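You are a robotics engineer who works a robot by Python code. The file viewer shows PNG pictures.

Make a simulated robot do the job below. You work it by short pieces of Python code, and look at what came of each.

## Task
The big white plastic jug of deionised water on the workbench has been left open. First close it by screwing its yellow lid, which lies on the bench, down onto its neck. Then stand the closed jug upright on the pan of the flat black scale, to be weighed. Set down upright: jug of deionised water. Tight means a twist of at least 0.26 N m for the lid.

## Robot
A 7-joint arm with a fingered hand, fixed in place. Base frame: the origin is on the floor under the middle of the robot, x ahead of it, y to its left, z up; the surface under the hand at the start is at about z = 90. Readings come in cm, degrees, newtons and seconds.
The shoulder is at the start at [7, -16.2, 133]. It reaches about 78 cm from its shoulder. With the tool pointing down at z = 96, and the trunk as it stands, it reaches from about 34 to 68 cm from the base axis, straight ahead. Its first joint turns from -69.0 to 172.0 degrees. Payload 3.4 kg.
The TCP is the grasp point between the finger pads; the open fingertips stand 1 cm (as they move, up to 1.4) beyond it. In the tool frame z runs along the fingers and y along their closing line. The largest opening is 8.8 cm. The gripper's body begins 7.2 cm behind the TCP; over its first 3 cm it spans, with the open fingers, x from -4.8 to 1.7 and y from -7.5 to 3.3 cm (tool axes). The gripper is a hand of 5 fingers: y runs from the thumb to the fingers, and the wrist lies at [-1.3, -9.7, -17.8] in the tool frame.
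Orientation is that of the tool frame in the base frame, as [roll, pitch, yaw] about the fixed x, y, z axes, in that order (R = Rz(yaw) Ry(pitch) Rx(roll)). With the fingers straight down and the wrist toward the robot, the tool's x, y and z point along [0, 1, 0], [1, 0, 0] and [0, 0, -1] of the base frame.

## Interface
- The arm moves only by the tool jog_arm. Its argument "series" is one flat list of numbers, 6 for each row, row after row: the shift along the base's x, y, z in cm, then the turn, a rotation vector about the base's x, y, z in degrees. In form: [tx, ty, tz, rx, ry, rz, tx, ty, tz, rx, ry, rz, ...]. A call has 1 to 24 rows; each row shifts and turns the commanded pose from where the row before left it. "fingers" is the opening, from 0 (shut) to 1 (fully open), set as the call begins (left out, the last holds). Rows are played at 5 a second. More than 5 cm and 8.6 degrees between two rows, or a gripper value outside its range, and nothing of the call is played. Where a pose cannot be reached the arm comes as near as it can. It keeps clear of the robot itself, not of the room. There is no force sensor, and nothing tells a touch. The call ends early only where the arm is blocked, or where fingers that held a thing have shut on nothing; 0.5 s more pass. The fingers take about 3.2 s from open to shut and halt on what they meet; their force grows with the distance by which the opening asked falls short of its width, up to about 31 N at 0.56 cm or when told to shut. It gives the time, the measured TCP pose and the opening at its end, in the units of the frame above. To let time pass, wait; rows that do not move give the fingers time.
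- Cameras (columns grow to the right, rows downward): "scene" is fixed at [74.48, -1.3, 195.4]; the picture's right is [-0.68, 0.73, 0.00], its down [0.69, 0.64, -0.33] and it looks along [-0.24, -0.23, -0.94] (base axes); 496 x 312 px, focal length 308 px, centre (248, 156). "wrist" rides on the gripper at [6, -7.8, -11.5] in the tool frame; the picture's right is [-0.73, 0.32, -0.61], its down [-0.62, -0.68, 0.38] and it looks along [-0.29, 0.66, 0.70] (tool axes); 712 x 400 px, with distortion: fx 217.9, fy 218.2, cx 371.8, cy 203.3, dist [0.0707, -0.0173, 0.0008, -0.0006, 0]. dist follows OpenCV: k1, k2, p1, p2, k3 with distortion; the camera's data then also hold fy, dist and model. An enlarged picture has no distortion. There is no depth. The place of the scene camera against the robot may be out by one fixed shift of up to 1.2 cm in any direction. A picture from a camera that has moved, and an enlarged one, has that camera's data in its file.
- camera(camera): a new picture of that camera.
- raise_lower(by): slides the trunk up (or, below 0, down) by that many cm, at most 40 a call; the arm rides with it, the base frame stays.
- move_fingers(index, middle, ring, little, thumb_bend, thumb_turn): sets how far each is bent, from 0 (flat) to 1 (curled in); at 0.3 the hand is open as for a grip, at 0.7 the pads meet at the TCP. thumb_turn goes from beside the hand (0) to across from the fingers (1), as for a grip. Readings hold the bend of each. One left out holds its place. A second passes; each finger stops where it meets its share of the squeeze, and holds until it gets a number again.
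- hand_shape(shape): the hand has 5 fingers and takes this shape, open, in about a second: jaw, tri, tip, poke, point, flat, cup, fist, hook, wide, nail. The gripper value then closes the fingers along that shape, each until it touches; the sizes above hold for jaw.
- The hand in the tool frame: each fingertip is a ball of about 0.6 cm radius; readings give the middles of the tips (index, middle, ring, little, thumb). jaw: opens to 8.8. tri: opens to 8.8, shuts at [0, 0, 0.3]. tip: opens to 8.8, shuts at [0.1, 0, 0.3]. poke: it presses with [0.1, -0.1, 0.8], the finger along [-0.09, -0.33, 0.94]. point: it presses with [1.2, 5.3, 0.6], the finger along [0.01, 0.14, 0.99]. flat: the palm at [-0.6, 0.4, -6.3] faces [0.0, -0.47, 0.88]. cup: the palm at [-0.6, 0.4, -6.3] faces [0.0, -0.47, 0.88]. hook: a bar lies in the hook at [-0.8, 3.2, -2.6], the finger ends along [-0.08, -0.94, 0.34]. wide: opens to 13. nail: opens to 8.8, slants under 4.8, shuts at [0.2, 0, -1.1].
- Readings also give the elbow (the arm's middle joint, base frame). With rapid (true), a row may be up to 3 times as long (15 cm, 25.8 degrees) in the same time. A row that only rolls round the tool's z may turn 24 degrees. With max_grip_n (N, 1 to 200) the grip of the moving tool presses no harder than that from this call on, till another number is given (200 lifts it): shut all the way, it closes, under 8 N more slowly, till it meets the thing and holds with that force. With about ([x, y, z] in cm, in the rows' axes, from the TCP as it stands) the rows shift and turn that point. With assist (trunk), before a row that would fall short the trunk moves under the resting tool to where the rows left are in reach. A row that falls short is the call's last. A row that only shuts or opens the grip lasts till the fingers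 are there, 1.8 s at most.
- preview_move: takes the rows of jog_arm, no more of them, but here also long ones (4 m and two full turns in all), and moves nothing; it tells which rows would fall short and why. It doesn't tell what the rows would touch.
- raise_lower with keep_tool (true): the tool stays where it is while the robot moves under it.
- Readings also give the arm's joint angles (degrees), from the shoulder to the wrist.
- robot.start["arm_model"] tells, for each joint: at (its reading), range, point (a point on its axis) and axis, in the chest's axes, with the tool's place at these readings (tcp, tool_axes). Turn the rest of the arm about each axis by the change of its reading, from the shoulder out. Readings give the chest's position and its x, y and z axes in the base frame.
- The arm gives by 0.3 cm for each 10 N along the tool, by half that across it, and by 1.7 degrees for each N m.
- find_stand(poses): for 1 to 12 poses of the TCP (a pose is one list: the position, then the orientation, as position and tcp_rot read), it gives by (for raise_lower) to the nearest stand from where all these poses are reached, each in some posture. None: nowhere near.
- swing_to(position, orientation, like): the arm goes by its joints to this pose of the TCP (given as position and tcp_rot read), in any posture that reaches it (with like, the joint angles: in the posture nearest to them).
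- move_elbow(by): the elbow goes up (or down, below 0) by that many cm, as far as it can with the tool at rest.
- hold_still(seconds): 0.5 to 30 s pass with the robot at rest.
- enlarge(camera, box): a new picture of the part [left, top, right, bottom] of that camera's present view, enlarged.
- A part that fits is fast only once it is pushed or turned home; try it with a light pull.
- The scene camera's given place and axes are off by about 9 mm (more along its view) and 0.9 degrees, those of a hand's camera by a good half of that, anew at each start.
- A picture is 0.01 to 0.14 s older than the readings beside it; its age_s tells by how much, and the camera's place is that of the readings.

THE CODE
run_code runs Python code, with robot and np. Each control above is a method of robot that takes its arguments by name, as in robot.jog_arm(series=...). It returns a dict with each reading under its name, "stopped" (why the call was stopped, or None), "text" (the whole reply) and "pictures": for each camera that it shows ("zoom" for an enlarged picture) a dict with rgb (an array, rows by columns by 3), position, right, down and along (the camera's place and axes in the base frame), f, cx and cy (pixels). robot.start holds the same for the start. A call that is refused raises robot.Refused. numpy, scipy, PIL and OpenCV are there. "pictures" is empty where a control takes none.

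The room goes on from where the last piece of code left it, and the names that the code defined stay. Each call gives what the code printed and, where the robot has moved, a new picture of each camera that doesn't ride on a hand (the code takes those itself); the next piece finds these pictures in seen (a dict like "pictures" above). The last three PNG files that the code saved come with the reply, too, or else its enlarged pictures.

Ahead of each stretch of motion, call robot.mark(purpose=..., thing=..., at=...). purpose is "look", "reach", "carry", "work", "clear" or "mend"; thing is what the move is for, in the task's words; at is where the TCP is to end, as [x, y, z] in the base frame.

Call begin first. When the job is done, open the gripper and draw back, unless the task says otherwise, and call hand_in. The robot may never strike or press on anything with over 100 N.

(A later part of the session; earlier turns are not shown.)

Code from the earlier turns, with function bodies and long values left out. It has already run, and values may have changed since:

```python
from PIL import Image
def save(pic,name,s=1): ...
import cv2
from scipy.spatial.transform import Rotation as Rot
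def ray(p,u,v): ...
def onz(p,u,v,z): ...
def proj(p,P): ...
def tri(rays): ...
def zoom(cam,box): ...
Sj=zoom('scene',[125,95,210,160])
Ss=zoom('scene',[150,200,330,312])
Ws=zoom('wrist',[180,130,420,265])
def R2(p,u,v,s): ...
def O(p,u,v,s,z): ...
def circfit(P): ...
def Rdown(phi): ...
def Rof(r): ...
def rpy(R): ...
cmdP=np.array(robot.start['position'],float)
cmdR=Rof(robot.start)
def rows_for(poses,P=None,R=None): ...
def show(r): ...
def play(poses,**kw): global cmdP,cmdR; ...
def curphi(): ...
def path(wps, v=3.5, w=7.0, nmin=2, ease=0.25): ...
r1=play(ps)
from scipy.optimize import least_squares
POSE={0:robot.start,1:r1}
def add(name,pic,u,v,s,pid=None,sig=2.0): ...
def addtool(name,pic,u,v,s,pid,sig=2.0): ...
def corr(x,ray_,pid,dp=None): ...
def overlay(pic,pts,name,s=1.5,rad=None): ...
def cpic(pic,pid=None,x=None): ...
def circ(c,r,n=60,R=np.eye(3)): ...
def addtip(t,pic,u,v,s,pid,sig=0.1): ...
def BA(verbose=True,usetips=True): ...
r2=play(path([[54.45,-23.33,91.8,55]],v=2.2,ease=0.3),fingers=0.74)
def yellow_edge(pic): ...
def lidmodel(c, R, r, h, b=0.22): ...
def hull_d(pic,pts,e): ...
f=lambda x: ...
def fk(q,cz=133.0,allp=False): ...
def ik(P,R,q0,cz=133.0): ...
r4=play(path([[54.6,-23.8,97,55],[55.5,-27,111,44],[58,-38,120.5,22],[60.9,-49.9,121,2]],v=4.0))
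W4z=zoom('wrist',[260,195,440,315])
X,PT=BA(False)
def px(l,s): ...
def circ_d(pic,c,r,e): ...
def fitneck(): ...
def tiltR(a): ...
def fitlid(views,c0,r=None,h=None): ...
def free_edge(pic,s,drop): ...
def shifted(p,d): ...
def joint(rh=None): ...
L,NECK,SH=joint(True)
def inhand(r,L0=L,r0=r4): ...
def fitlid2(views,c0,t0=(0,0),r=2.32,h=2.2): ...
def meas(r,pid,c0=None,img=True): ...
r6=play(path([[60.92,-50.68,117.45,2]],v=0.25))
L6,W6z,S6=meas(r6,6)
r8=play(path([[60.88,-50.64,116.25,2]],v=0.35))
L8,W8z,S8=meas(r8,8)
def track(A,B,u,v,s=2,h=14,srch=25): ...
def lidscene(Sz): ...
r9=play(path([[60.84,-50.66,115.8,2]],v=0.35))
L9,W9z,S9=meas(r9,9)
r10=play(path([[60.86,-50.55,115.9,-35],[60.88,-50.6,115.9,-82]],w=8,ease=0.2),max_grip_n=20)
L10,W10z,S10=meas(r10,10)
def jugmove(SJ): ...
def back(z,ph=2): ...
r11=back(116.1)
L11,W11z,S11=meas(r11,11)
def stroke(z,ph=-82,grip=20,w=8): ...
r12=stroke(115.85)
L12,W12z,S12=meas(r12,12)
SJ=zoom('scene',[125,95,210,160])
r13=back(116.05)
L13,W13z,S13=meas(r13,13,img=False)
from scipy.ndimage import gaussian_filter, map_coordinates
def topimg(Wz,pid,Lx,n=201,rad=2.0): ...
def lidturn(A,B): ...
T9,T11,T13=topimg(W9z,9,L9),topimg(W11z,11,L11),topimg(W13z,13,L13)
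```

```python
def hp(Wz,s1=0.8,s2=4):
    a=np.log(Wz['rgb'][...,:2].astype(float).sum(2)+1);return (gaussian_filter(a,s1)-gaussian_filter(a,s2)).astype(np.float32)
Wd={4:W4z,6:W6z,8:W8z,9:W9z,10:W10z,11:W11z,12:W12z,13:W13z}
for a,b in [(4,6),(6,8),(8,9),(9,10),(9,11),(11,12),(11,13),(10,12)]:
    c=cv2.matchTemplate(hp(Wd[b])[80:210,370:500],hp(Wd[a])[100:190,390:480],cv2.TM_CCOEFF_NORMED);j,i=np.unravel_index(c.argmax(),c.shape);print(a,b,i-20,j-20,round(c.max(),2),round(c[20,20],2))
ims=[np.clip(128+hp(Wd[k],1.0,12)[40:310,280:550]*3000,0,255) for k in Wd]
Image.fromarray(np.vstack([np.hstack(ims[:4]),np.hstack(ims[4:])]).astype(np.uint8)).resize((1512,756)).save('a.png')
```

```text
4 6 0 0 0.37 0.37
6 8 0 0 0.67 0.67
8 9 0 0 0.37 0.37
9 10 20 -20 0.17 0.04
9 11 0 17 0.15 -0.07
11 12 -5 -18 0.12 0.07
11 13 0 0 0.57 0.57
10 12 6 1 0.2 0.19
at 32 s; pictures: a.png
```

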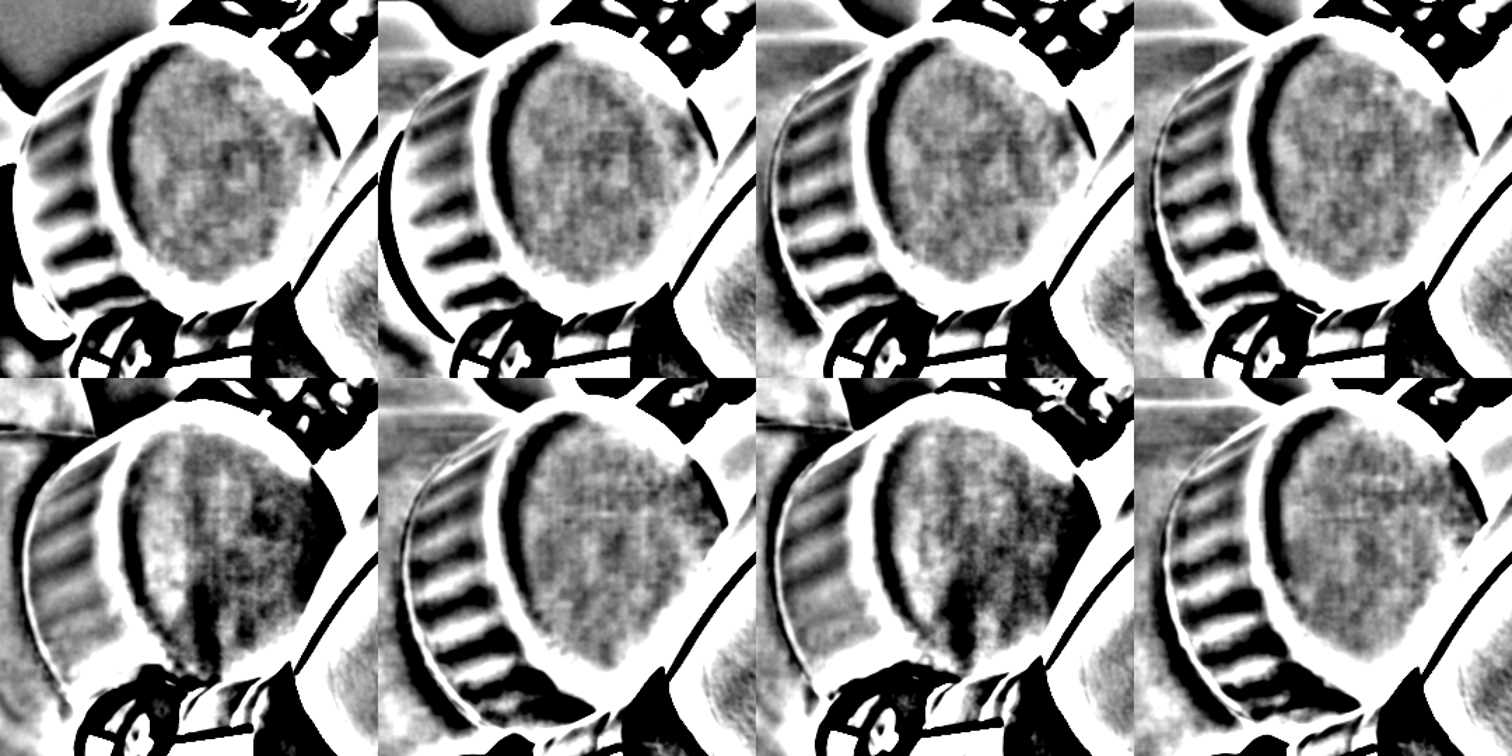

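```python
def ribs(Wz,pid,Lx,span=(-50,22)):
    r=POSE[pid];ph=r['tcp_rot'][2]-90;a=ph+142+np.arange(span[0],span[1],0.25)
    im=np.log(Wz['rgb'][...,:2].astype(float).sum(2)+1);out=0
    for d in np.linspace(0.8,1.6,9):
        P=Lx[0]+np.c_[2.3*np.cos(np.radians(a)),2.3*np.sin(np.radians(a)),-d+0*a]@Lx[1].T
        uv=proj(cpic(Wz,pid),P);out=out+map_coordinates(im,[uv[:,1],uv[:,0]],order=1)/9
    out=out-np.polyval(np.polyfit(a-a.mean(),out,3),a-a.mean())
    return a,out
Ld={4:L,6:L6,8:L8,9:L9,10:L10,11:L11,12:L12,13:L13}
rowsI=[]
for k in Wd:
    a,o=ribs(Wd[k],k,Ld[k]);pers=np.arange(10,25,0.1);amp=[abs((o*np.hanning(len(o))*np.exp(2j*np.pi*a/p)).sum()) for p in pers]
    g=gaussian_filter(o,5);mins=[round(a[i],1) for i in range(4,len(a)-4) if g[i]<g[i-1] and g[i]<g[i+1]]
    print(k,pers[np.argmax(amp)].round(1),[float(m) for m in mins]);rowsI.append(np.tile(o/o.std(),(12,1)))
Image.fromarray(np.clip(128+np.vstack(rowsI)*60,0,255).astype(np.uint8)).resize((1152,384)).save('a.png')
```

```text
4 15.5 [100.4, 117.9, 132.9, 148.2, 163.6]
6 15.4 [101.6, 118.4, 133.9, 149.2]
8 15.4 [100.4, 117.4, 132.6, 148.2, 163.6]
9 15.4 [99.9, 117.6, 132.6, 147.9, 163.6]
10 15.2 [12.2, 27.2, 42.7, 57.2, 65.7]
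11 15.3 [109.2, 124.4, 139.6, 155.2]
12 15.8 [15.1, 30.8, 46.1, 60.6, 68.6]
13 15.1 [98.6, 112.8, 128.1, 143.4, 158.4]
at 32 s; pictures: a.png
```

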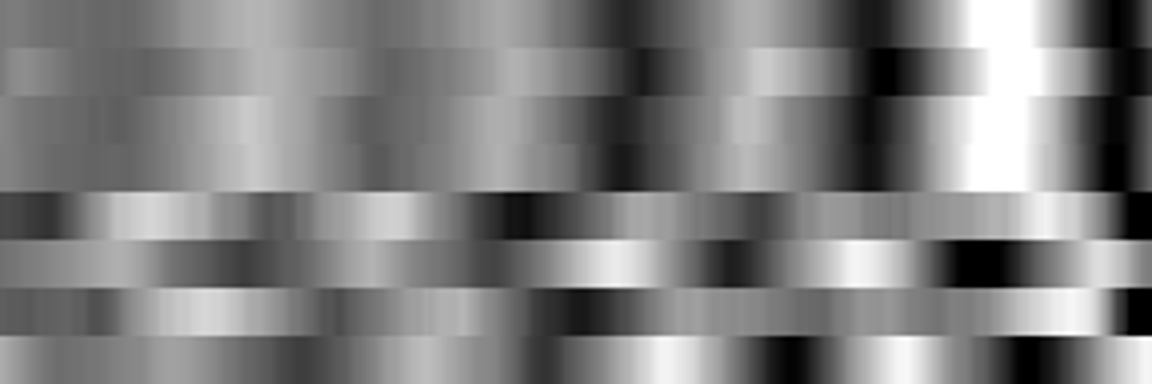

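```python
def ribphase(Wz,pid,Lx):
    a,o=ribs(Wz,pid,Lx);g=gaussian_filter(o,5);print('ribs',[float(round(a[i],1)) for i in range(4,len(a)-4) if g[i]<g[i-1] and g[i]<g[i+1]])
r14=stroke(115.75)
L14,W14z,S14=meas(r14,14);ribphase(W14z,14,L14)
SJ=zoom('scene',[125,95,210,160]);jugmove(SJ);print(lidscene(S14))
```

```text
t 36.3 pos [60.75, -50.27, 115.94] dP [-0.1   0.35  0.19] dR [0.  0.  0.2] w 3.53 stopped None
   q [98.5, 36.7, -121.8, 27.9, 80.7, -73.1, 77.1] elbow [33.22, -32.5, 135.47] chest [0.06, -0.17, 133.02]
top [ 60.61 -50.18 117.37] tilt [ 1.84 -1.05] bottom [ 60.65 -50.11 115.17] med res 0.47
   lid top in tool [-0.13 -0.11 -1.43] tips [[0.66, 2.55, 0.3], [-0.69, 2.58, 0.27], [-0.21, -2.58, 0.17]]
ribs [24.7, 40.4, 54.7, 65.7]
jug px shifts: barcode (array([-1.65,  0.66]), 0.94) left base (array([-0.49, -0.75]), 0.98) right base (array([-1.12,  2.83]), 0.98) shoulder (array([-0.29,  2.81]), 0.99)
[224. 241. 175.]
at 36 s; pictures: scene, a.png, b.png
```

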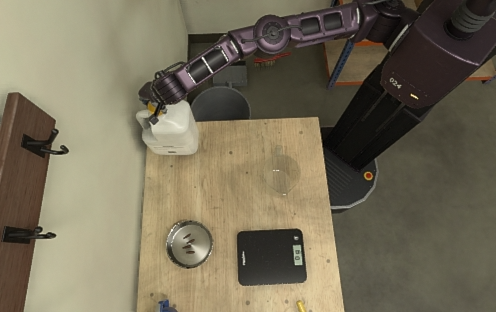

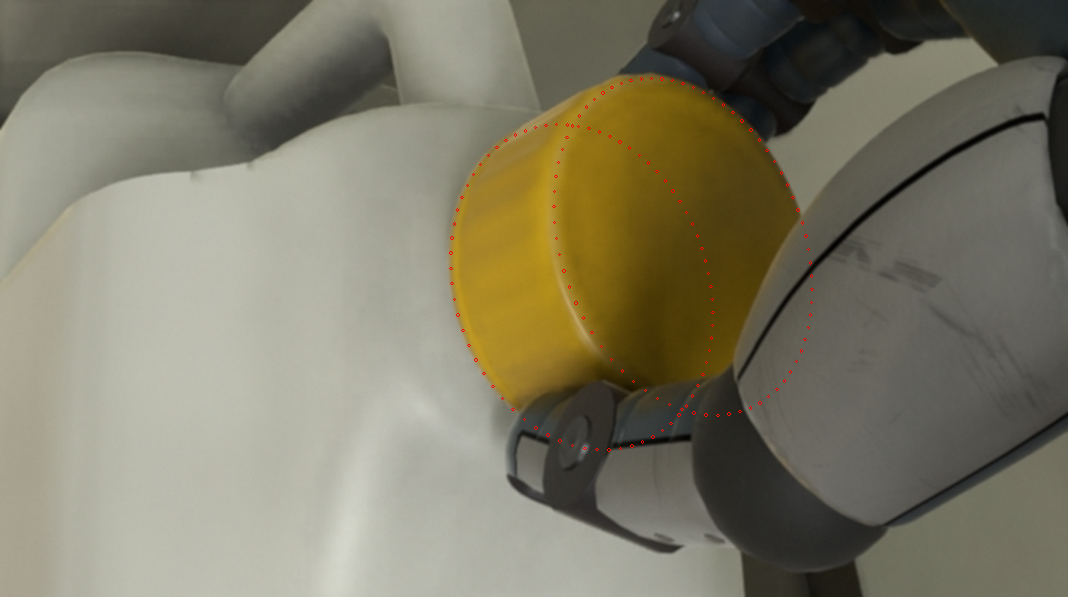

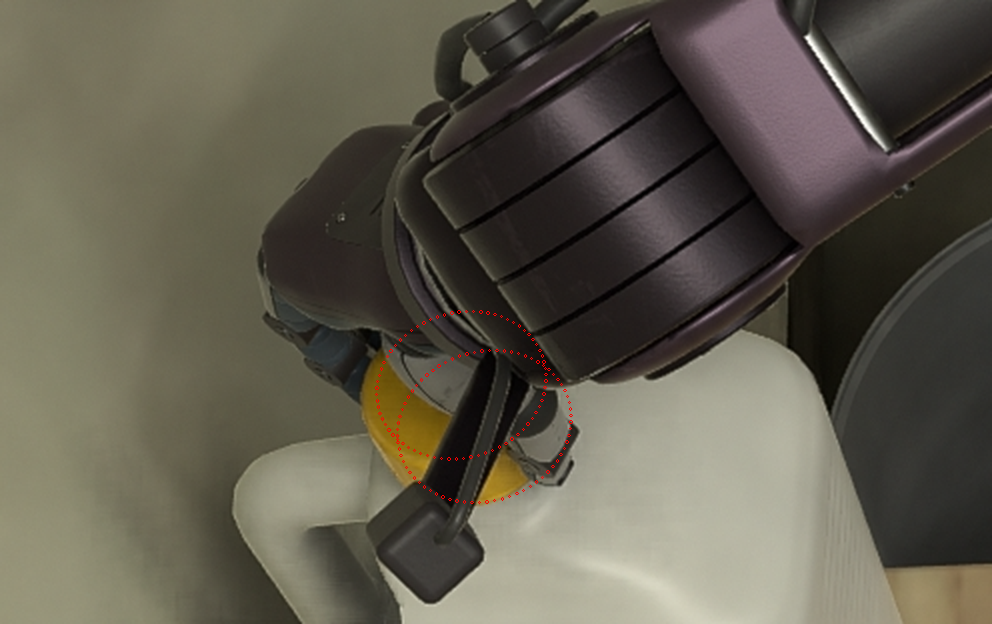

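```python
r15=back(116.05)
L15,W15z,S15=meas(r15,15,img=False);ribphase(W15z,15,L15);print(lidscene(S15))
SJ=zoom('scene',[125,95,210,160]);jugmove(SJ)
robot.mark(purpose='work',thing='yellow lid',at=[60.8,-50.4,115.9])
r16=play([(cmdP.copy(),cmdR)]+path([[60.9,-50.62,115.55,-4],[60.92,-50.62,115.4,-22]],v=0.3,w=5,ease=0.2),fingers=0.0,max_grip_n=22)
L16,W16z,S16=meas(r16,16);ribphase(W16z,16,L16);print(lidscene(S16))
SJ=zoom('scene',[125,95,210,160]);jugmove(SJ)
```

```text
t 40.1 pos [60.68, -50.31, 116.19] dP [-0.17  0.31  0.14] dR [-0.09 -0.3   0.3 ] w 6.15 stopped None
   q [92.8, 53.0, -94.5, 31.1, 109.9, -56.6, -29.5] elbow [27.53, -39.22, 133.82] chest [0.21, -0.42, 132.9]
top [ 60.85 -50.28 117.26] tilt [1.75 2.03] bottom [ 60.78 -50.21 115.06] med res 0.34
   lid top in tool [ 0.02  0.18 -1.07] tips [[0.73, 3.72, 0.42], [-0.7, 3.7, 0.39], [-0.07, -3.84, 0.22]]
ribs [107.0, 122.8, 137.6, 152.6]
[277. 252. 158.]
jug px shifts: barcode (array([-3.02,  1.15]), 0.96) left base (array([-0.7 , -1.15]), 0.98) right base (array([-1.4 ,  3.66]), 0.98) shoulder (array([-1.12,  4.46]), 0.98)
t 43.1 pos [60.79, -50.3, 115.98] dP [-0.13  0.32  0.58] dR [ 0.02 -0.22  0.8 ] w 3.47 stopped None
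   q [100.1, 56.6, -110.0, 48.2, 92.7, -48.9, 15.2] elbow [26.06, -40.45, 135.55] chest [0.09, -0.21, 133.03]
top [ 60.65 -50.59 117.31] tilt [3.24 2.39] bottom [ 60.56 -50.46 115.12] med res 0.43
   lid top in tool [-0.31 -0.02 -1.33] tips [[0.81, 2.51, 0.27], [-0.7, 2.6, 0.22], [-0.41, -2.61, 0.25]]
ribs [74.8, 91.6, 107.0, 121.6, 136.6]
[275. 250. 155.]
jug px shifts: barcode (array([-7.99, -1.02]), 0.8) left base (array([ 0.27, -8.05]), 0.97) right base (array([-7.32,  7.79]), 0.97) shoulder (array([-7.57,  8.65]), 0.98)
at 43 s; pictures: scene, a.png, b.png
```

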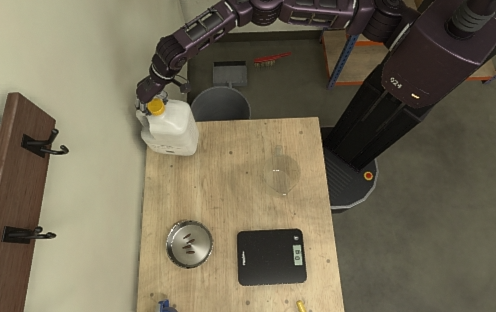

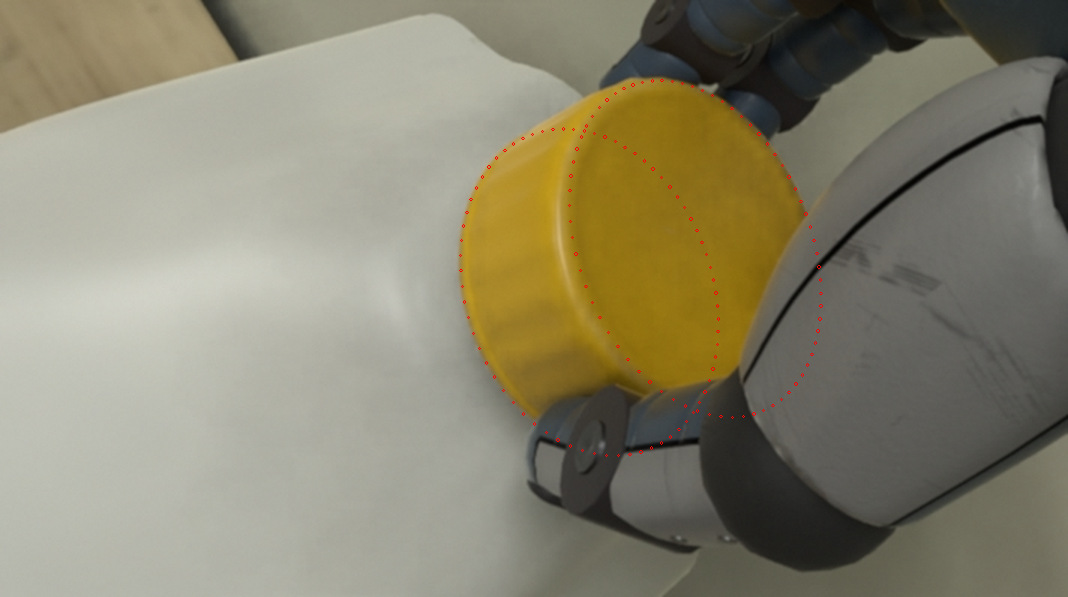

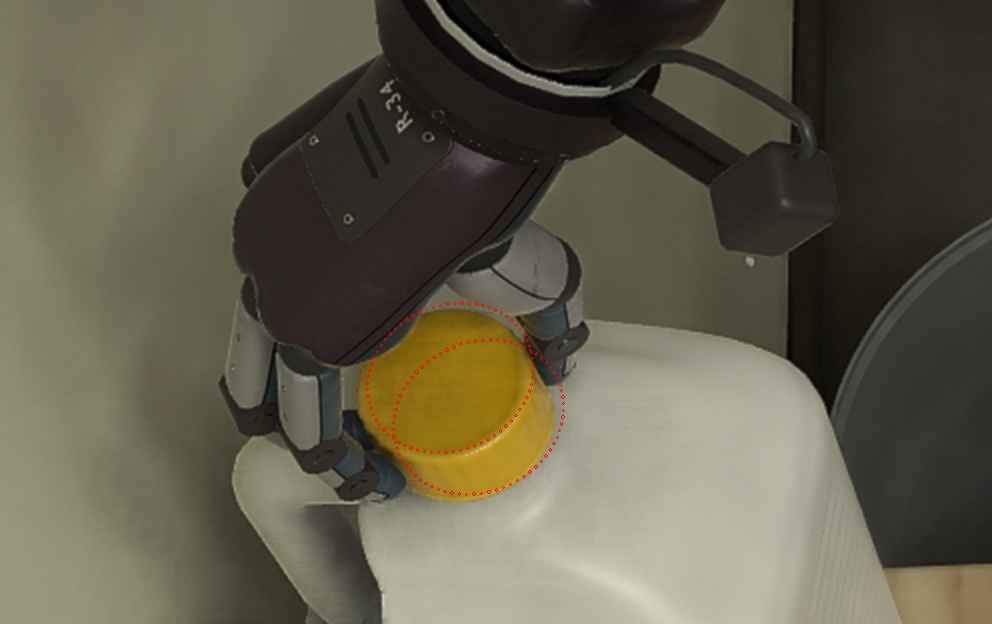

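```python
SJ16=SJ
robot.mark(purpose='work',thing='yellow lid',at=[60.8,-50.4,115.9])
r17=play(path([[60.92,-50.62,115.12,-24],[60.92,-50.62,115.08,-35]],v=0.15,w=3,ease=0.2),max_grip_n=31)
L17,W17z,S17=meas(r17,17);ribphase(W17z,17,L17);print(lidscene(S17))
SJ17=zoom('scene',[125,95,210,160]);save(SJ17,'c.png',2)
def jugrot(A,B,pl,pr):
    dl,_=track(A,B,*pl);dr,_=track(A,B,*pr);p=cpic(A)
    a0,a1=O(p,*pl,2,91),O(p,*pr,2,91);b0,b1=O(p,*(np.array(pl)+2*dl),2,91),O(p,*(np.array(pr)+2*dr),2,91)
    an=lambda v:np.degrees(np.arctan2(v[1],v[0]))
    print('jug turned',round(an(b1-b0)-an(a1-a0),1),dl,dr);return np.array(pl)+2*dl,np.array(pr)+2*dr
pl,pr=jugrot(Sj,SJ16,(375,555),(765,545));pl,pr=jugrot(SJ16,SJ17,pl,pr)
```

```text
t 45.0 pos [60.77, -50.05, 115.94] dP [-0.15  0.57  0.86] dR [-0.06 -0.44  0.8 ] w 3.31 stopped None
   q [102.1, 55.5, -114.0, 52.0, 82.3, -51.5, 37.2] elbow [26.34, -40.26, 136.09] chest [-0.09, -0.23, 132.97]
top [ 60.69 -50.28 117.15] tilt [1.11 0.14] bottom [ 60.69 -50.24 114.95] med res 0.35
   lid top in tool [-0.23  0.07 -1.21] tips [[0.68, 2.58, 0.34], [-0.88, 2.56, 0.34], [0.03, -2.49, 0.15]]
ribs [68.3, 78.6, 90.8, 94.8, 103.0, 118.8]
[279. 253. 158.]
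jug turned -5.1 [ 0.27 -8.05] [-7.32  7.79]
Traceback (most recent call last):
  File "code34", line 12, in <module>
    pl,pr=jugrot(Sj,SJ16,(375,555),(765,545));pl,pr=jugrot(SJ16,SJ17,pl,pr)
                                                    ~~~~~~^^^^^^^^^^^^^^^^^
  File "code34", line 8, in jugrot
    dl,_=track(A,B,*pl);dr,_=track(A,B,*pr);p=cpic(A)
                             ~~~~~^^^^^^^^^
  File "code24", line 9, in track
    return np.array([u0+i+sub(*c[j,i-1:i+2])+h-u,v0+j+sub(*c[j-1:j+2,i])+h-v]),round(float(c.max()),2)
                                                      ~~~^^^^^^^^^^^^^^^
TypeError: track.<locals>.<lambda>() missing 1 required positional argument: 'p'
at 45 s; pictures: scene, a.png, b.png, c.png
```

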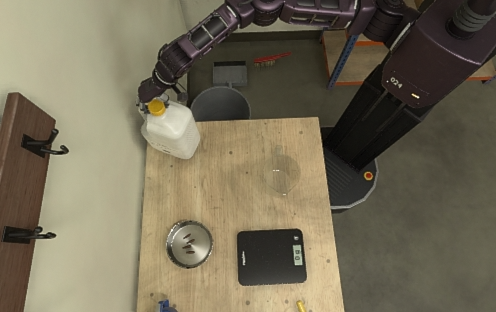

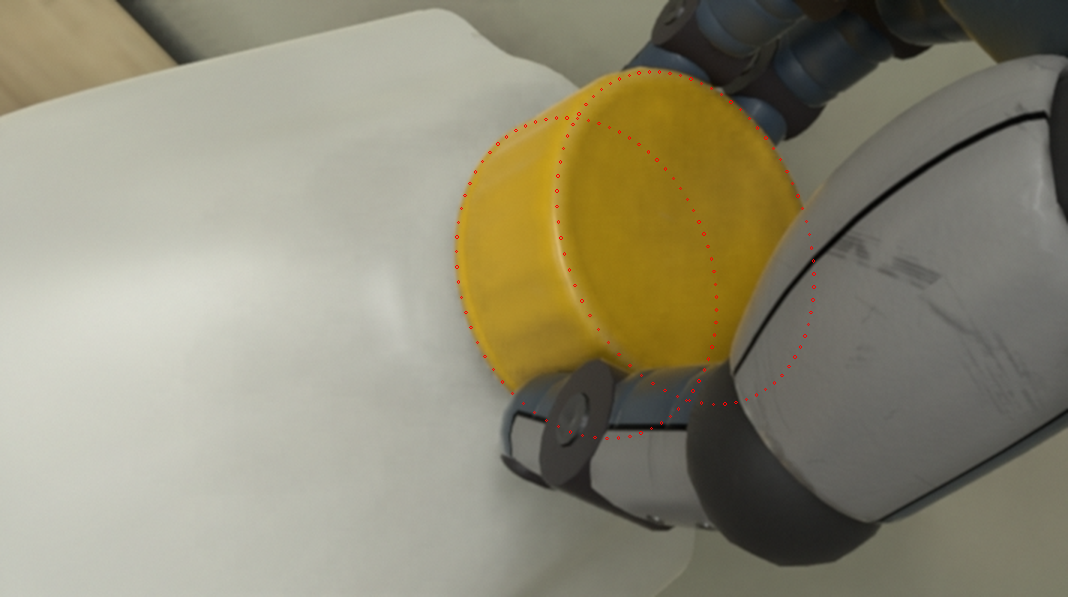

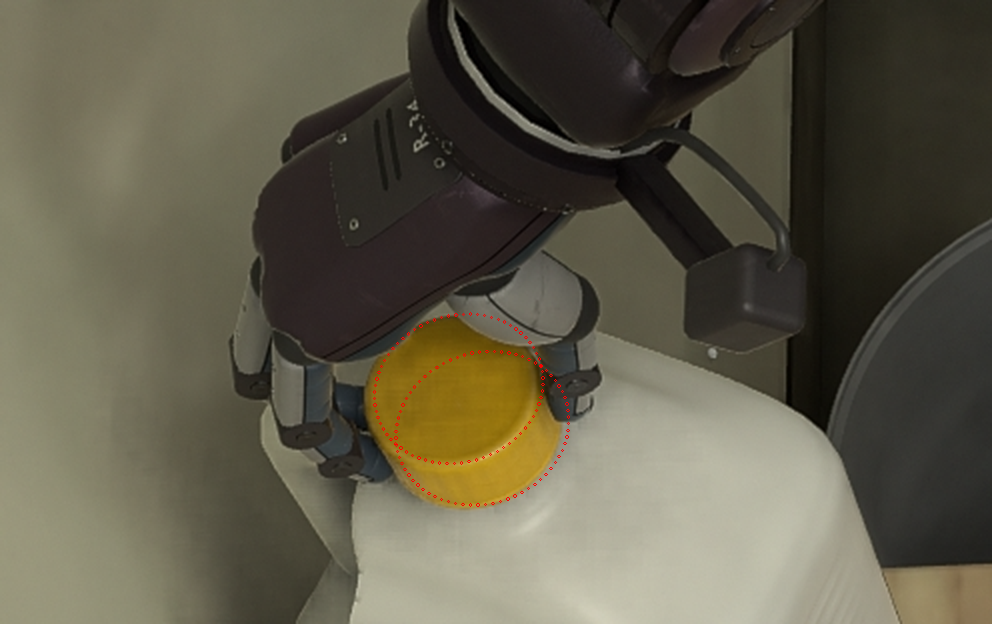

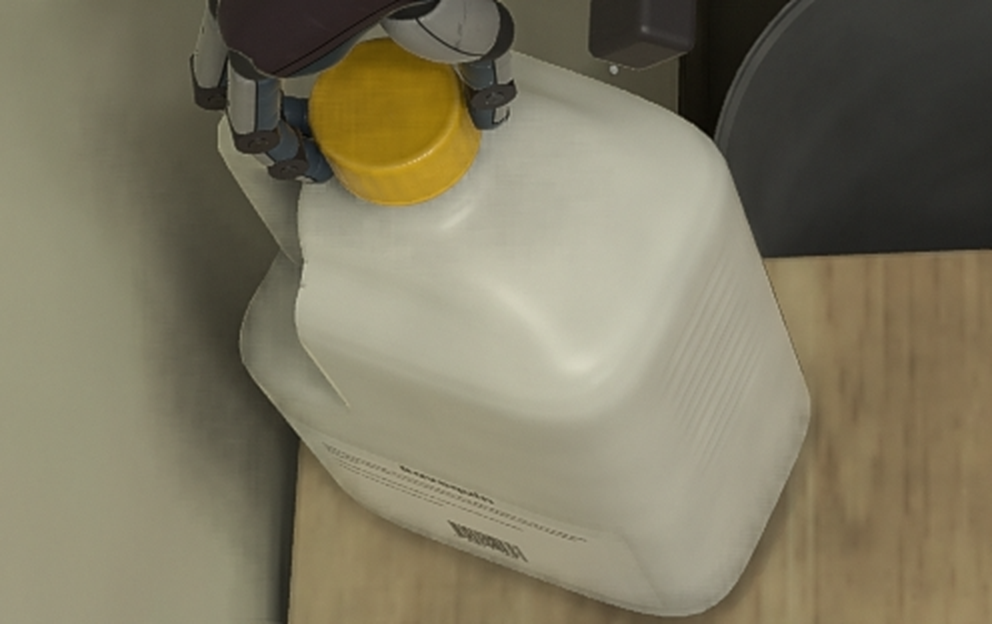

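```python
an=lambda v:np.degrees(np.arctan2(v[1],v[0]))
p=shifted(cpic(Sj),SH)
for nm,(a,b,c,d) in dict(before=[(400,574),(720,569),(789,500),(791,360)],now=[(385,522),(650,610),(742,574),(806,430)]).items():
    A,B,C,D=[O(p,*q,2,90.8) for q in (a,b,c,d)];u=(A-B)/np.linalg.norm(A-B);n=np.array([-u[1],u[0],0])
    print(nm,'long axis',an(u).round(1),'front edge',an(C-D).round(1),'side dist',((A-NECK[:3])@n).round(2),'front dist',((C+D)/2-NECK[:3])@u)
for nm,r_ in [(1,r1),(2,r2),(4,r4),(6,r6),(8,r8),(9,r9),(10,r10),(11,r11),(12,r12),(13,r13),(14,r14),(15,r15),(16,r16),(17,r17)]:
    P,R=fk(r_['joint angles']);print(nm,np.array(r_['position'])-P,Rot.from_matrix(Rof(r_)@R.T).as_rotvec(degrees=True),r_['chest axes'][2])
W17=robot.camera(camera='wrist')['pictures']['wrist'];save(W17,'a.png',1.5)
S17f=zoom('scene',[110,60,230,170]);save(S17f,'b.png',2)
```

```text
before long axis -46.5 front edge 44.7 side dist 5.88 front dist -8.23123540200205
now long axis -66.4 front edge 22.5 side dist 5.93 front dist -8.35490264427479
1 [ 0.01 -0.05 -0.11] [ 0.18  0.15 -0.  ] [0.0008, -0.0021, 1.0]
2 [ 0.16 -0.03 -0.15] [0.2  0.1  0.05] [0.0008, -0.002, 1.0]
4 [ 0.08 -0.29 -0.33] [ 0.34  0.09 -0.04] [0.001, -0.0024, 1.0]
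6 [ 0.04 -0.21 -0.19] [ 0.18 -0.01  0.02] [0.001, -0.0021, 1.0]
8 [ 0.33 -0.21 -0.26] [ 0.13  0.   -0.06] [0.0008, -0.0016, 1.0]
9 [-0.06  0.02 -0.21] [ 0.07 -0.08 -0.03] [0.0, -0.0006, 1.0]
10 [ 0.05  0.01 -0.39] [0.2  0.04 0.08] [0.0006, -0.0012, 1.0]
11 [ 0.06 -0.22 -0.36] [0.2  0.02 0.18] [0.001, -0.0024, 1.0]
12 [ 0.09  0.02 -0.13] [ 0.17  0.   -0.05] [0.0005, -0.0021, 1.0]
13 [ 0.11 -0.18 -0.33] [ 0.2   0.11 -0.05] [0.0009, -0.0026, 1.0]
14 [-0.03 -0.11 -0.33] [0.09 0.   0.01] [0.0008, -0.002, 1.0]
15 [-0.06 -0.27 -0.23] [ 0.26  0.05 -0.02] [0.0007, -0.0026, 1.0]
16 [-0.08 -0.16 -0.16] [ 0.15 -0.02  0.1 ] [0.0, -0.0017, 1.0]
17 [-0.13  0.03 -0.09] [ 0.28 -0.09 -0.01] [-0.001, -0.0009, 1.0]
at 45 s; pictures: a.png, b.png
```

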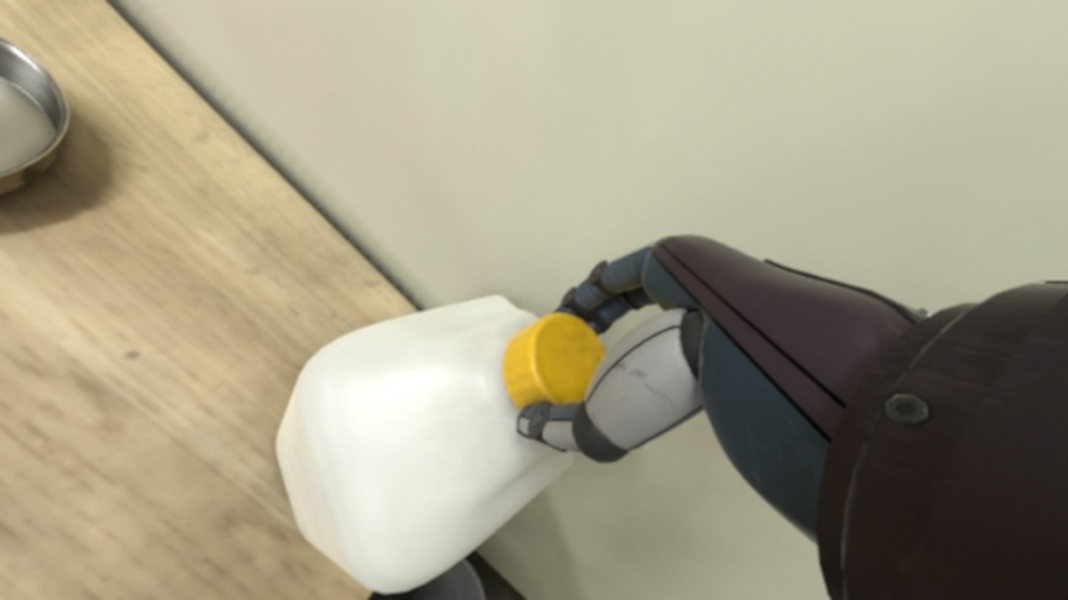

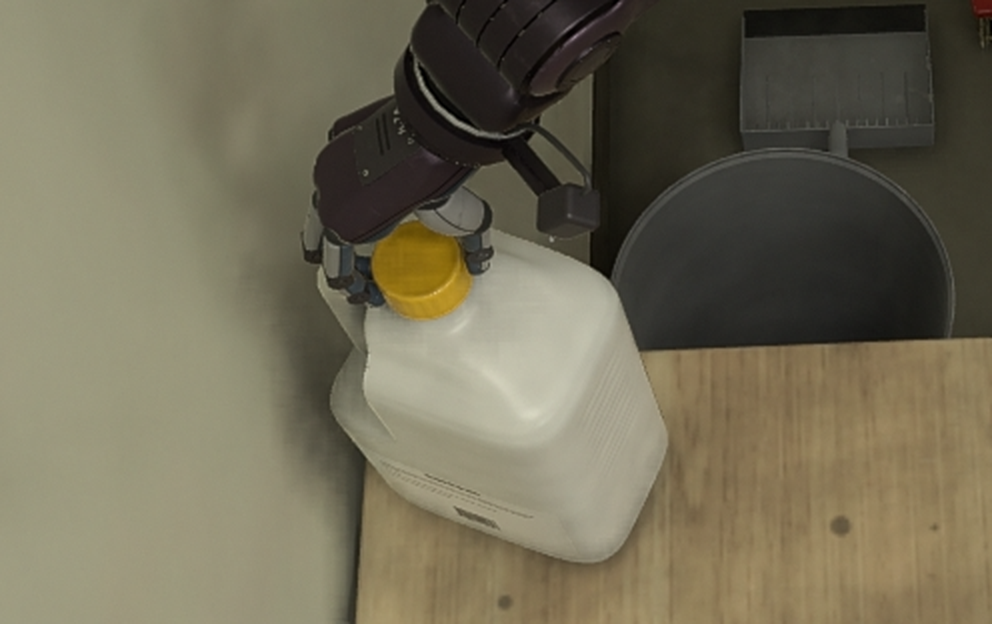

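```python
robot.mark(purpose='carry',thing='jug of deionised water',at=[69.0,0.9,117.8])
r18=play(path([[60.85,-50.3,116.1,-35],[60.85,-50.25,117.8,-35]],v=0.7,ease=0.3))
L18,W18z,S18=meas(r18,18,img=False);ribphase(W18z,18,L18)
P,R=fk(r18['joint angles']);print(Rot.from_matrix(Rof(r18)@R.T).as_rotvec(degrees=True),r18['chest axes'][2])
W18=robot.camera(camera='wrist')['pictures']['wrist'];save(W18,'a.png',1.5)
S18f=zoom('scene',[110,60,230,170]);save(S18f,'b.png',2);save(W18z,'c.png',1.5)
```

```text
t 47.4 pos [60.75, -49.83, 118.02] dP [-0.1   0.42  0.22] dR [-0.22  0.03  0.1 ] w 2.99 stopped None
   q [107.2, 55.9, -117.0, 54.9, 82.3, -54.7, 39.1] elbow [26.14, -40.3, 137.56] chest [0.27, -0.51, 133.0]
top [ 60.77 -50.21 119.04] tilt [1.57 0.34] bottom [ 60.76 -50.15 116.84] med res 0.42
   lid top in tool [-0.3   0.24 -1.02] tips [[0.77, 2.55, 0.24], [-0.73, 2.58, 0.4], [-0.24, -2.47, 0.23]]
ribs [62.8, 69.4, 78.4, 89.4, 104.1, 119.8]
[ 0.25 -0.    0.03] [0.0028, -0.0041, 1.0]
at 48 s; pictures: scene, a.png, b.png, c.png
```

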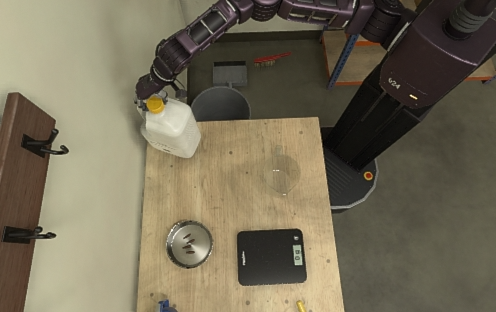

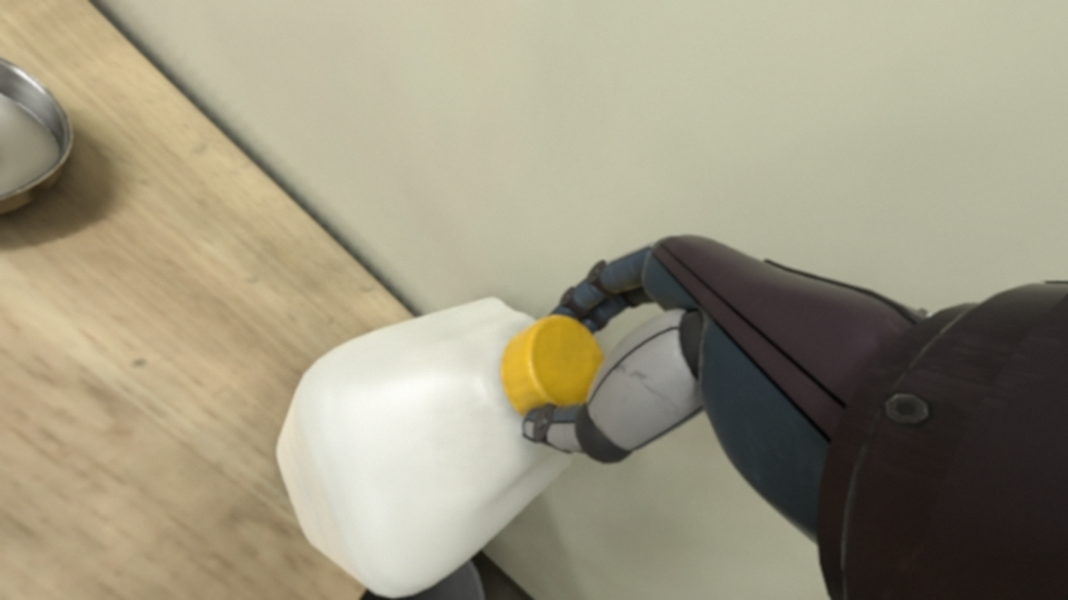

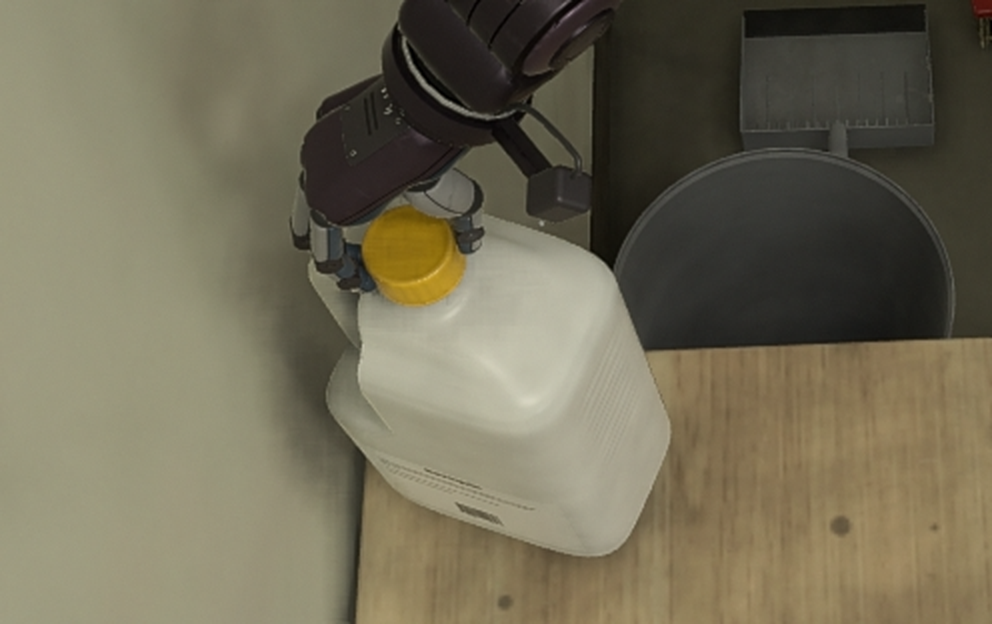

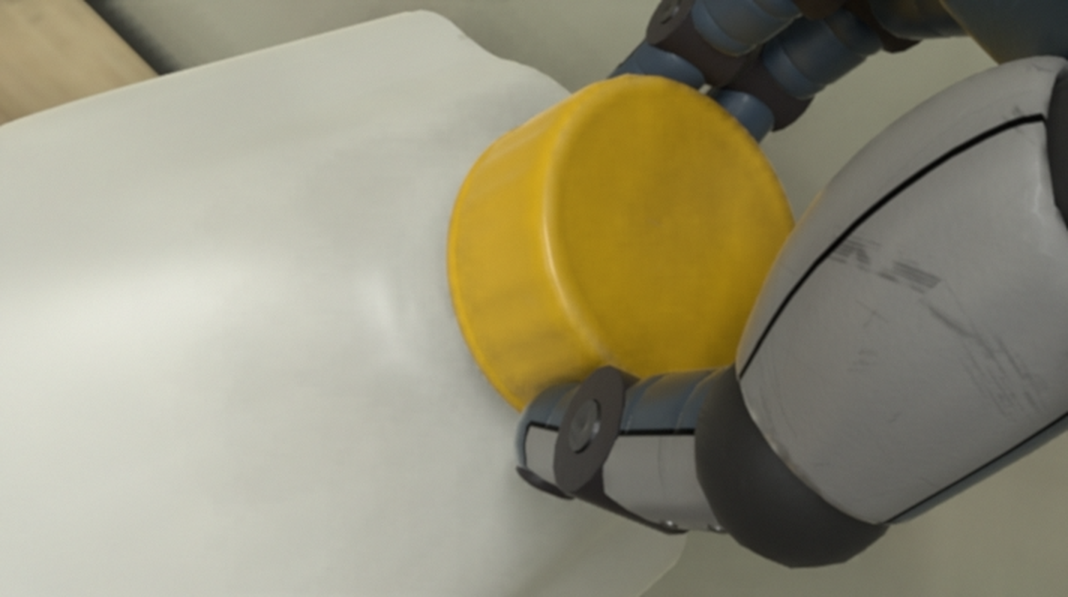

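```python
pS=cpic(Ss);C=np.array([O(pS,u,v,2,91.85) for u,v in [(476,178),(838,162),(868,462),(488,483)]]);cen=C.mean(0)
u=(C[0]+C[3]-C[1]-C[2])/2;Ls=np.linalg.norm(u);u/=Ls
print(C,cen,Ls,an(u),'display edge',(PT['d1']-cen)@u,'T',(PT['T']-cen)@u)
pW=cpic(Ws,0);print([O(pW,a,b,1.5,91.85) for a,b in [(657,457),(316,503),(276,236),(603,241)]])
f=lambda x:np.r_[circ_d(pS,x[:3],x[3],px([(88,255),(346,245),(222,118),(210,384),(125,160),(310,335)],2)),circ_d(pW,x[:3],x[3],px([(748,360),(800,297),(900,410),(845,474)],1.5))]
print('dish',least_squares(f,[82,-19,93,7.5],diff_step=1e-5).x)
PAN=cen+u*2.0;print('pan centre',PAN)
tx,ty=PAN[0]+0.05,PAN[1]-0.1
ps=path([[61.3,-47.5,120.3,-34],[64.6,-24,121.5,-24],[67.6,-5,120.8,-15],[tx,ty,118.9,-13]],v=3.45,ease=0.33);print(len(ps))
print(robot.preview_move(series=rows_for(ps))['text'])
print(np.array([p for p,_ in ps]))
```

```text
[[ 69.8  -11.07  91.85]
 [ 54.37   4.41  91.85]
 [ 66.25  16.3   91.85]
 [ 81.7    1.    91.85]] [68.03  2.66 91.85] 21.803359092295924 -44.905278063908774 display edge -7.409181755186743 T -8.637391425590268
[array([ 69.67, -10.81,  91.85]), array([54.57,  4.67, 91.85]), array([66.14, 16.3 , 91.85]), array([81.47,  1.12, 91.85])]
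dish [ 82.91 -19.3   94.17   7.47]
pan centre [69.45  1.25 91.85]
24
every row is in reach
fingertips at the last pose, as now bent (base frame): [[72.2, 1.6, 118.7], [71.9, 0.2, 118.6], [68.6, -0.5, 124.5], [68.4, -1.5, 124.9], [67.0, 2.1, 118.8]]
[[ 60.87 -50.11 117.95]
 [ 60.94 -49.7  118.43]
 [ 61.05 -49.03 119.23]
 [ 61.23 -47.92 120.17]
 [ 61.52 -46.08 120.49]
 [ 61.85 -43.81 120.74]
 [ 62.23 -41.11 120.97]
 [ 62.66 -37.99 121.17]
 [ 63.1  -34.69 121.32]
 [ 63.55 -31.39 121.42]
 [ 64.01 -28.09 121.48]
 [ 64.48 -24.79 121.5 ]
 [ 64.96 -21.49 121.49]
 [ 65.42 -18.19 121.44]
 [ 65.88 -14.89 121.34]
 [ 66.37 -11.6  121.21]
 [ 66.9   -8.49 121.04]
 [ 67.42  -5.82 120.86]
 [ 67.95  -3.59 120.58]
 [ 68.48  -1.84 120.06]
 [ 68.91  -0.53 119.57]
 [ 69.24   0.4  119.19]
 [ 69.43   0.96 118.97]
 [ 69.5    1.15 118.9 ]]
at 51 s; pictures: scene
```

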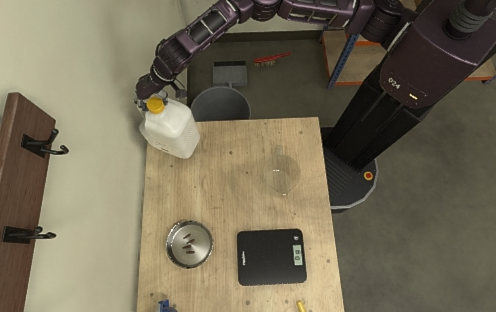

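```python
def ext(Wz): e=yellow_edge(Wz);return np.array([e[:,0].min(),e[:,1].min(),e[:,0].max()])
Wc=zoom('wrist',[260,195,440,315]);d=ext(Wc)-ext(W18z);print('lid shift px',d,'(about -22 px per cm of slip)')
if np.abs(d).max()<=5:
    robot.mark(purpose='carry',thing='jug of deionised water',at=[69.45,1.25,118.0])
    r19=play(ps);POSE[19]=r19
    W19z=zoom('wrist',[260,195,440,315]);print(ext(W19z)-ext(W18z),r19['fingertips'],r19['chest axes'][2])
    W19=robot.camera(camera='wrist')['pictures']['wrist'];save(W19,'a.png',1.5)
    S19=zoom('scene',[200,180,360,300]);save(S19,'b.png',2)
else: save(Wc,'a.png',1.5)
```

```text
lid shift px [-6. -3. -3.] (about -22 px per cm of slip)
at 51 s; pictures: a.png
```

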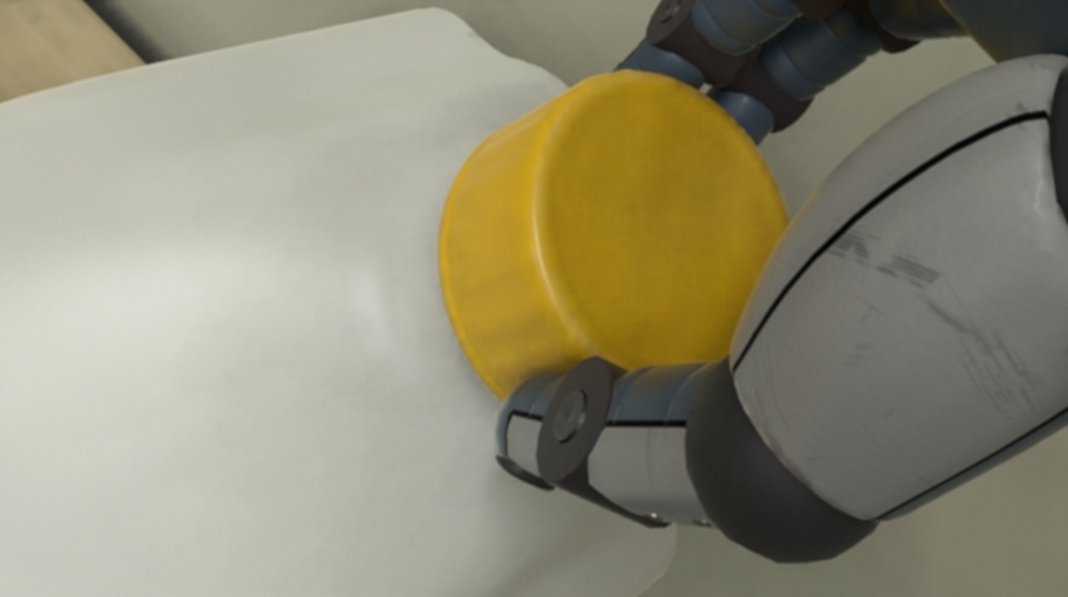

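```python
Wc2=zoom('wrist',[260,195,440,315]);print(ext(Wc2)-ext(W18z))
def intool(Wz):
    q=cpic(W18z,18);q['rgb']=Wz['rgb'];e=free_edge(Wz,1.5,[(490,205,900,600)])[::10]
    f=lambda x:hull_d(q,lidmodel(x,L18[1],2.32,2.2),e)+.5
    s=least_squares(f,L18[0],loss='soft_l1',diff_step=1e-5,max_nfev=10);return Rof(r18).T@(s.x-r18['position'])
print(intool(W18z),intool(Wc),intool(Wc2))
```

```text
[-6. -3. -3.]
[-0.3   0.23 -1.03] [-0.17  0.19 -1.04] [-0.17  0.19 -1.05]
at 51 s; pictures: 121_zoom.png
```

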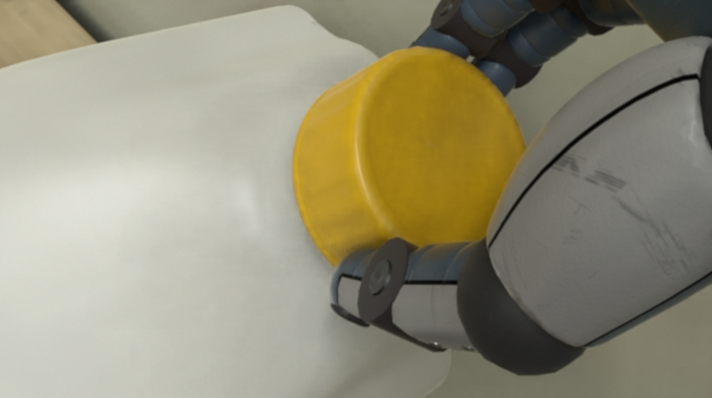

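```python
robot.mark(purpose='carry',thing='jug of deionised water',at=[69.45,1.25,118.0])
r19=play(ps);POSE[19]=r19
W19z=zoom('wrist',[260,195,440,315]);print(ext(W19z)-ext(Wc),r19['fingertips'],r19['chest axes'][2])
W19=robot.camera(camera='wrist')['pictures']['wrist'];save(W19,'a.png',1.5)
S19=zoom('scene',[190,170,370,300]);save(S19,'b.png',2)
```

```text
t 57.3 pos [69.49, 1.48, 119.01] dP [-0.01  0.33  0.11] dR [-0.08  0.12  0.1 ] w 2.96 stopped None
   q [100.4, -3.2, -108.7, 38.2, 80.0, -65.2, 59.8] elbow [37.39, -11.89, 137.77] chest [0.38, -0.01, 132.88]
[-1. -1. -1.] [[0.77, 2.57, 0.38], [-0.73, 2.58, 0.4], [-2.01, -0.46, -5.51], [-3.15, -0.4, -5.86], [0.01, -2.67, 0.19]] [0.0035, -0.0006, 1.0]
at 58 s; pictures: scene, a.png, b.png
```

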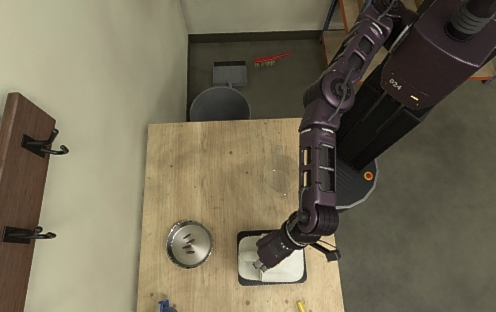

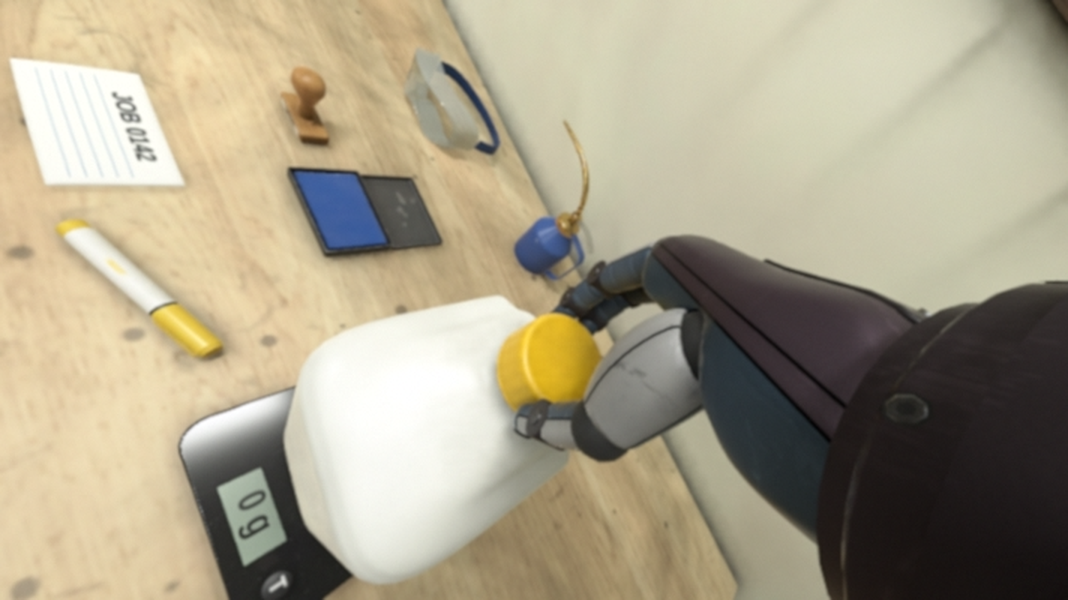

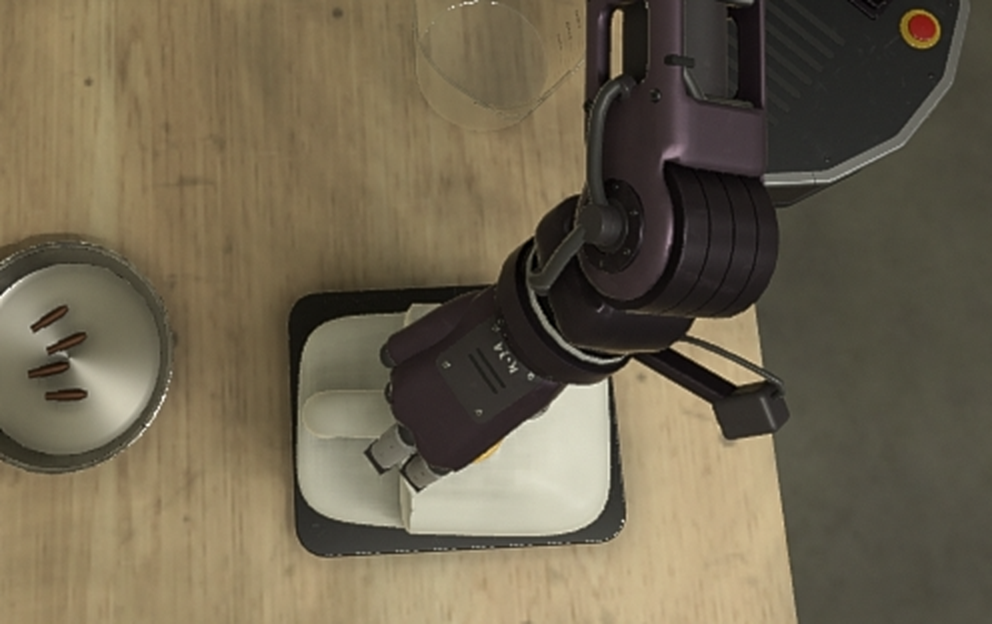

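```python
q=cpic(W19,19);print('front base edge along scale',[round((O(q,a,b,1.5,93.6)-cen)@u,2) for a,b in [(285,445),(300,512)]])
robot.mark(purpose='carry',thing='jug of deionised water',at=[69.4,1.35,117.9])
r20=play(path([[69.42,1.08,117.6,-13]],v=0.45,ease=0.3));POSE[20]=r20;print(r20['chest axes'][2])
W20=robot.camera(camera='wrist')['pictures']['wrist'];save(W20,'a.png',1.5)
```

```text
front base edge along scale [np.float64(-5.71), np.float64(-6.21)]
t 59.2 pos [69.29, 1.33, 117.97] dP [-0.13  0.25  0.37] dR [-0.04 -0.19 -0.  ] w 2.92 stopped None
   q [98.3, -1.5, -104.5, 40.9, 74.3, -66.3, 61.6] elbow [37.51, -12.66, 136.41] chest [0.47, -0.12, 132.8]
[0.0033, -0.0007, 1.0]
at 59 s; pictures: scene, a.png
```

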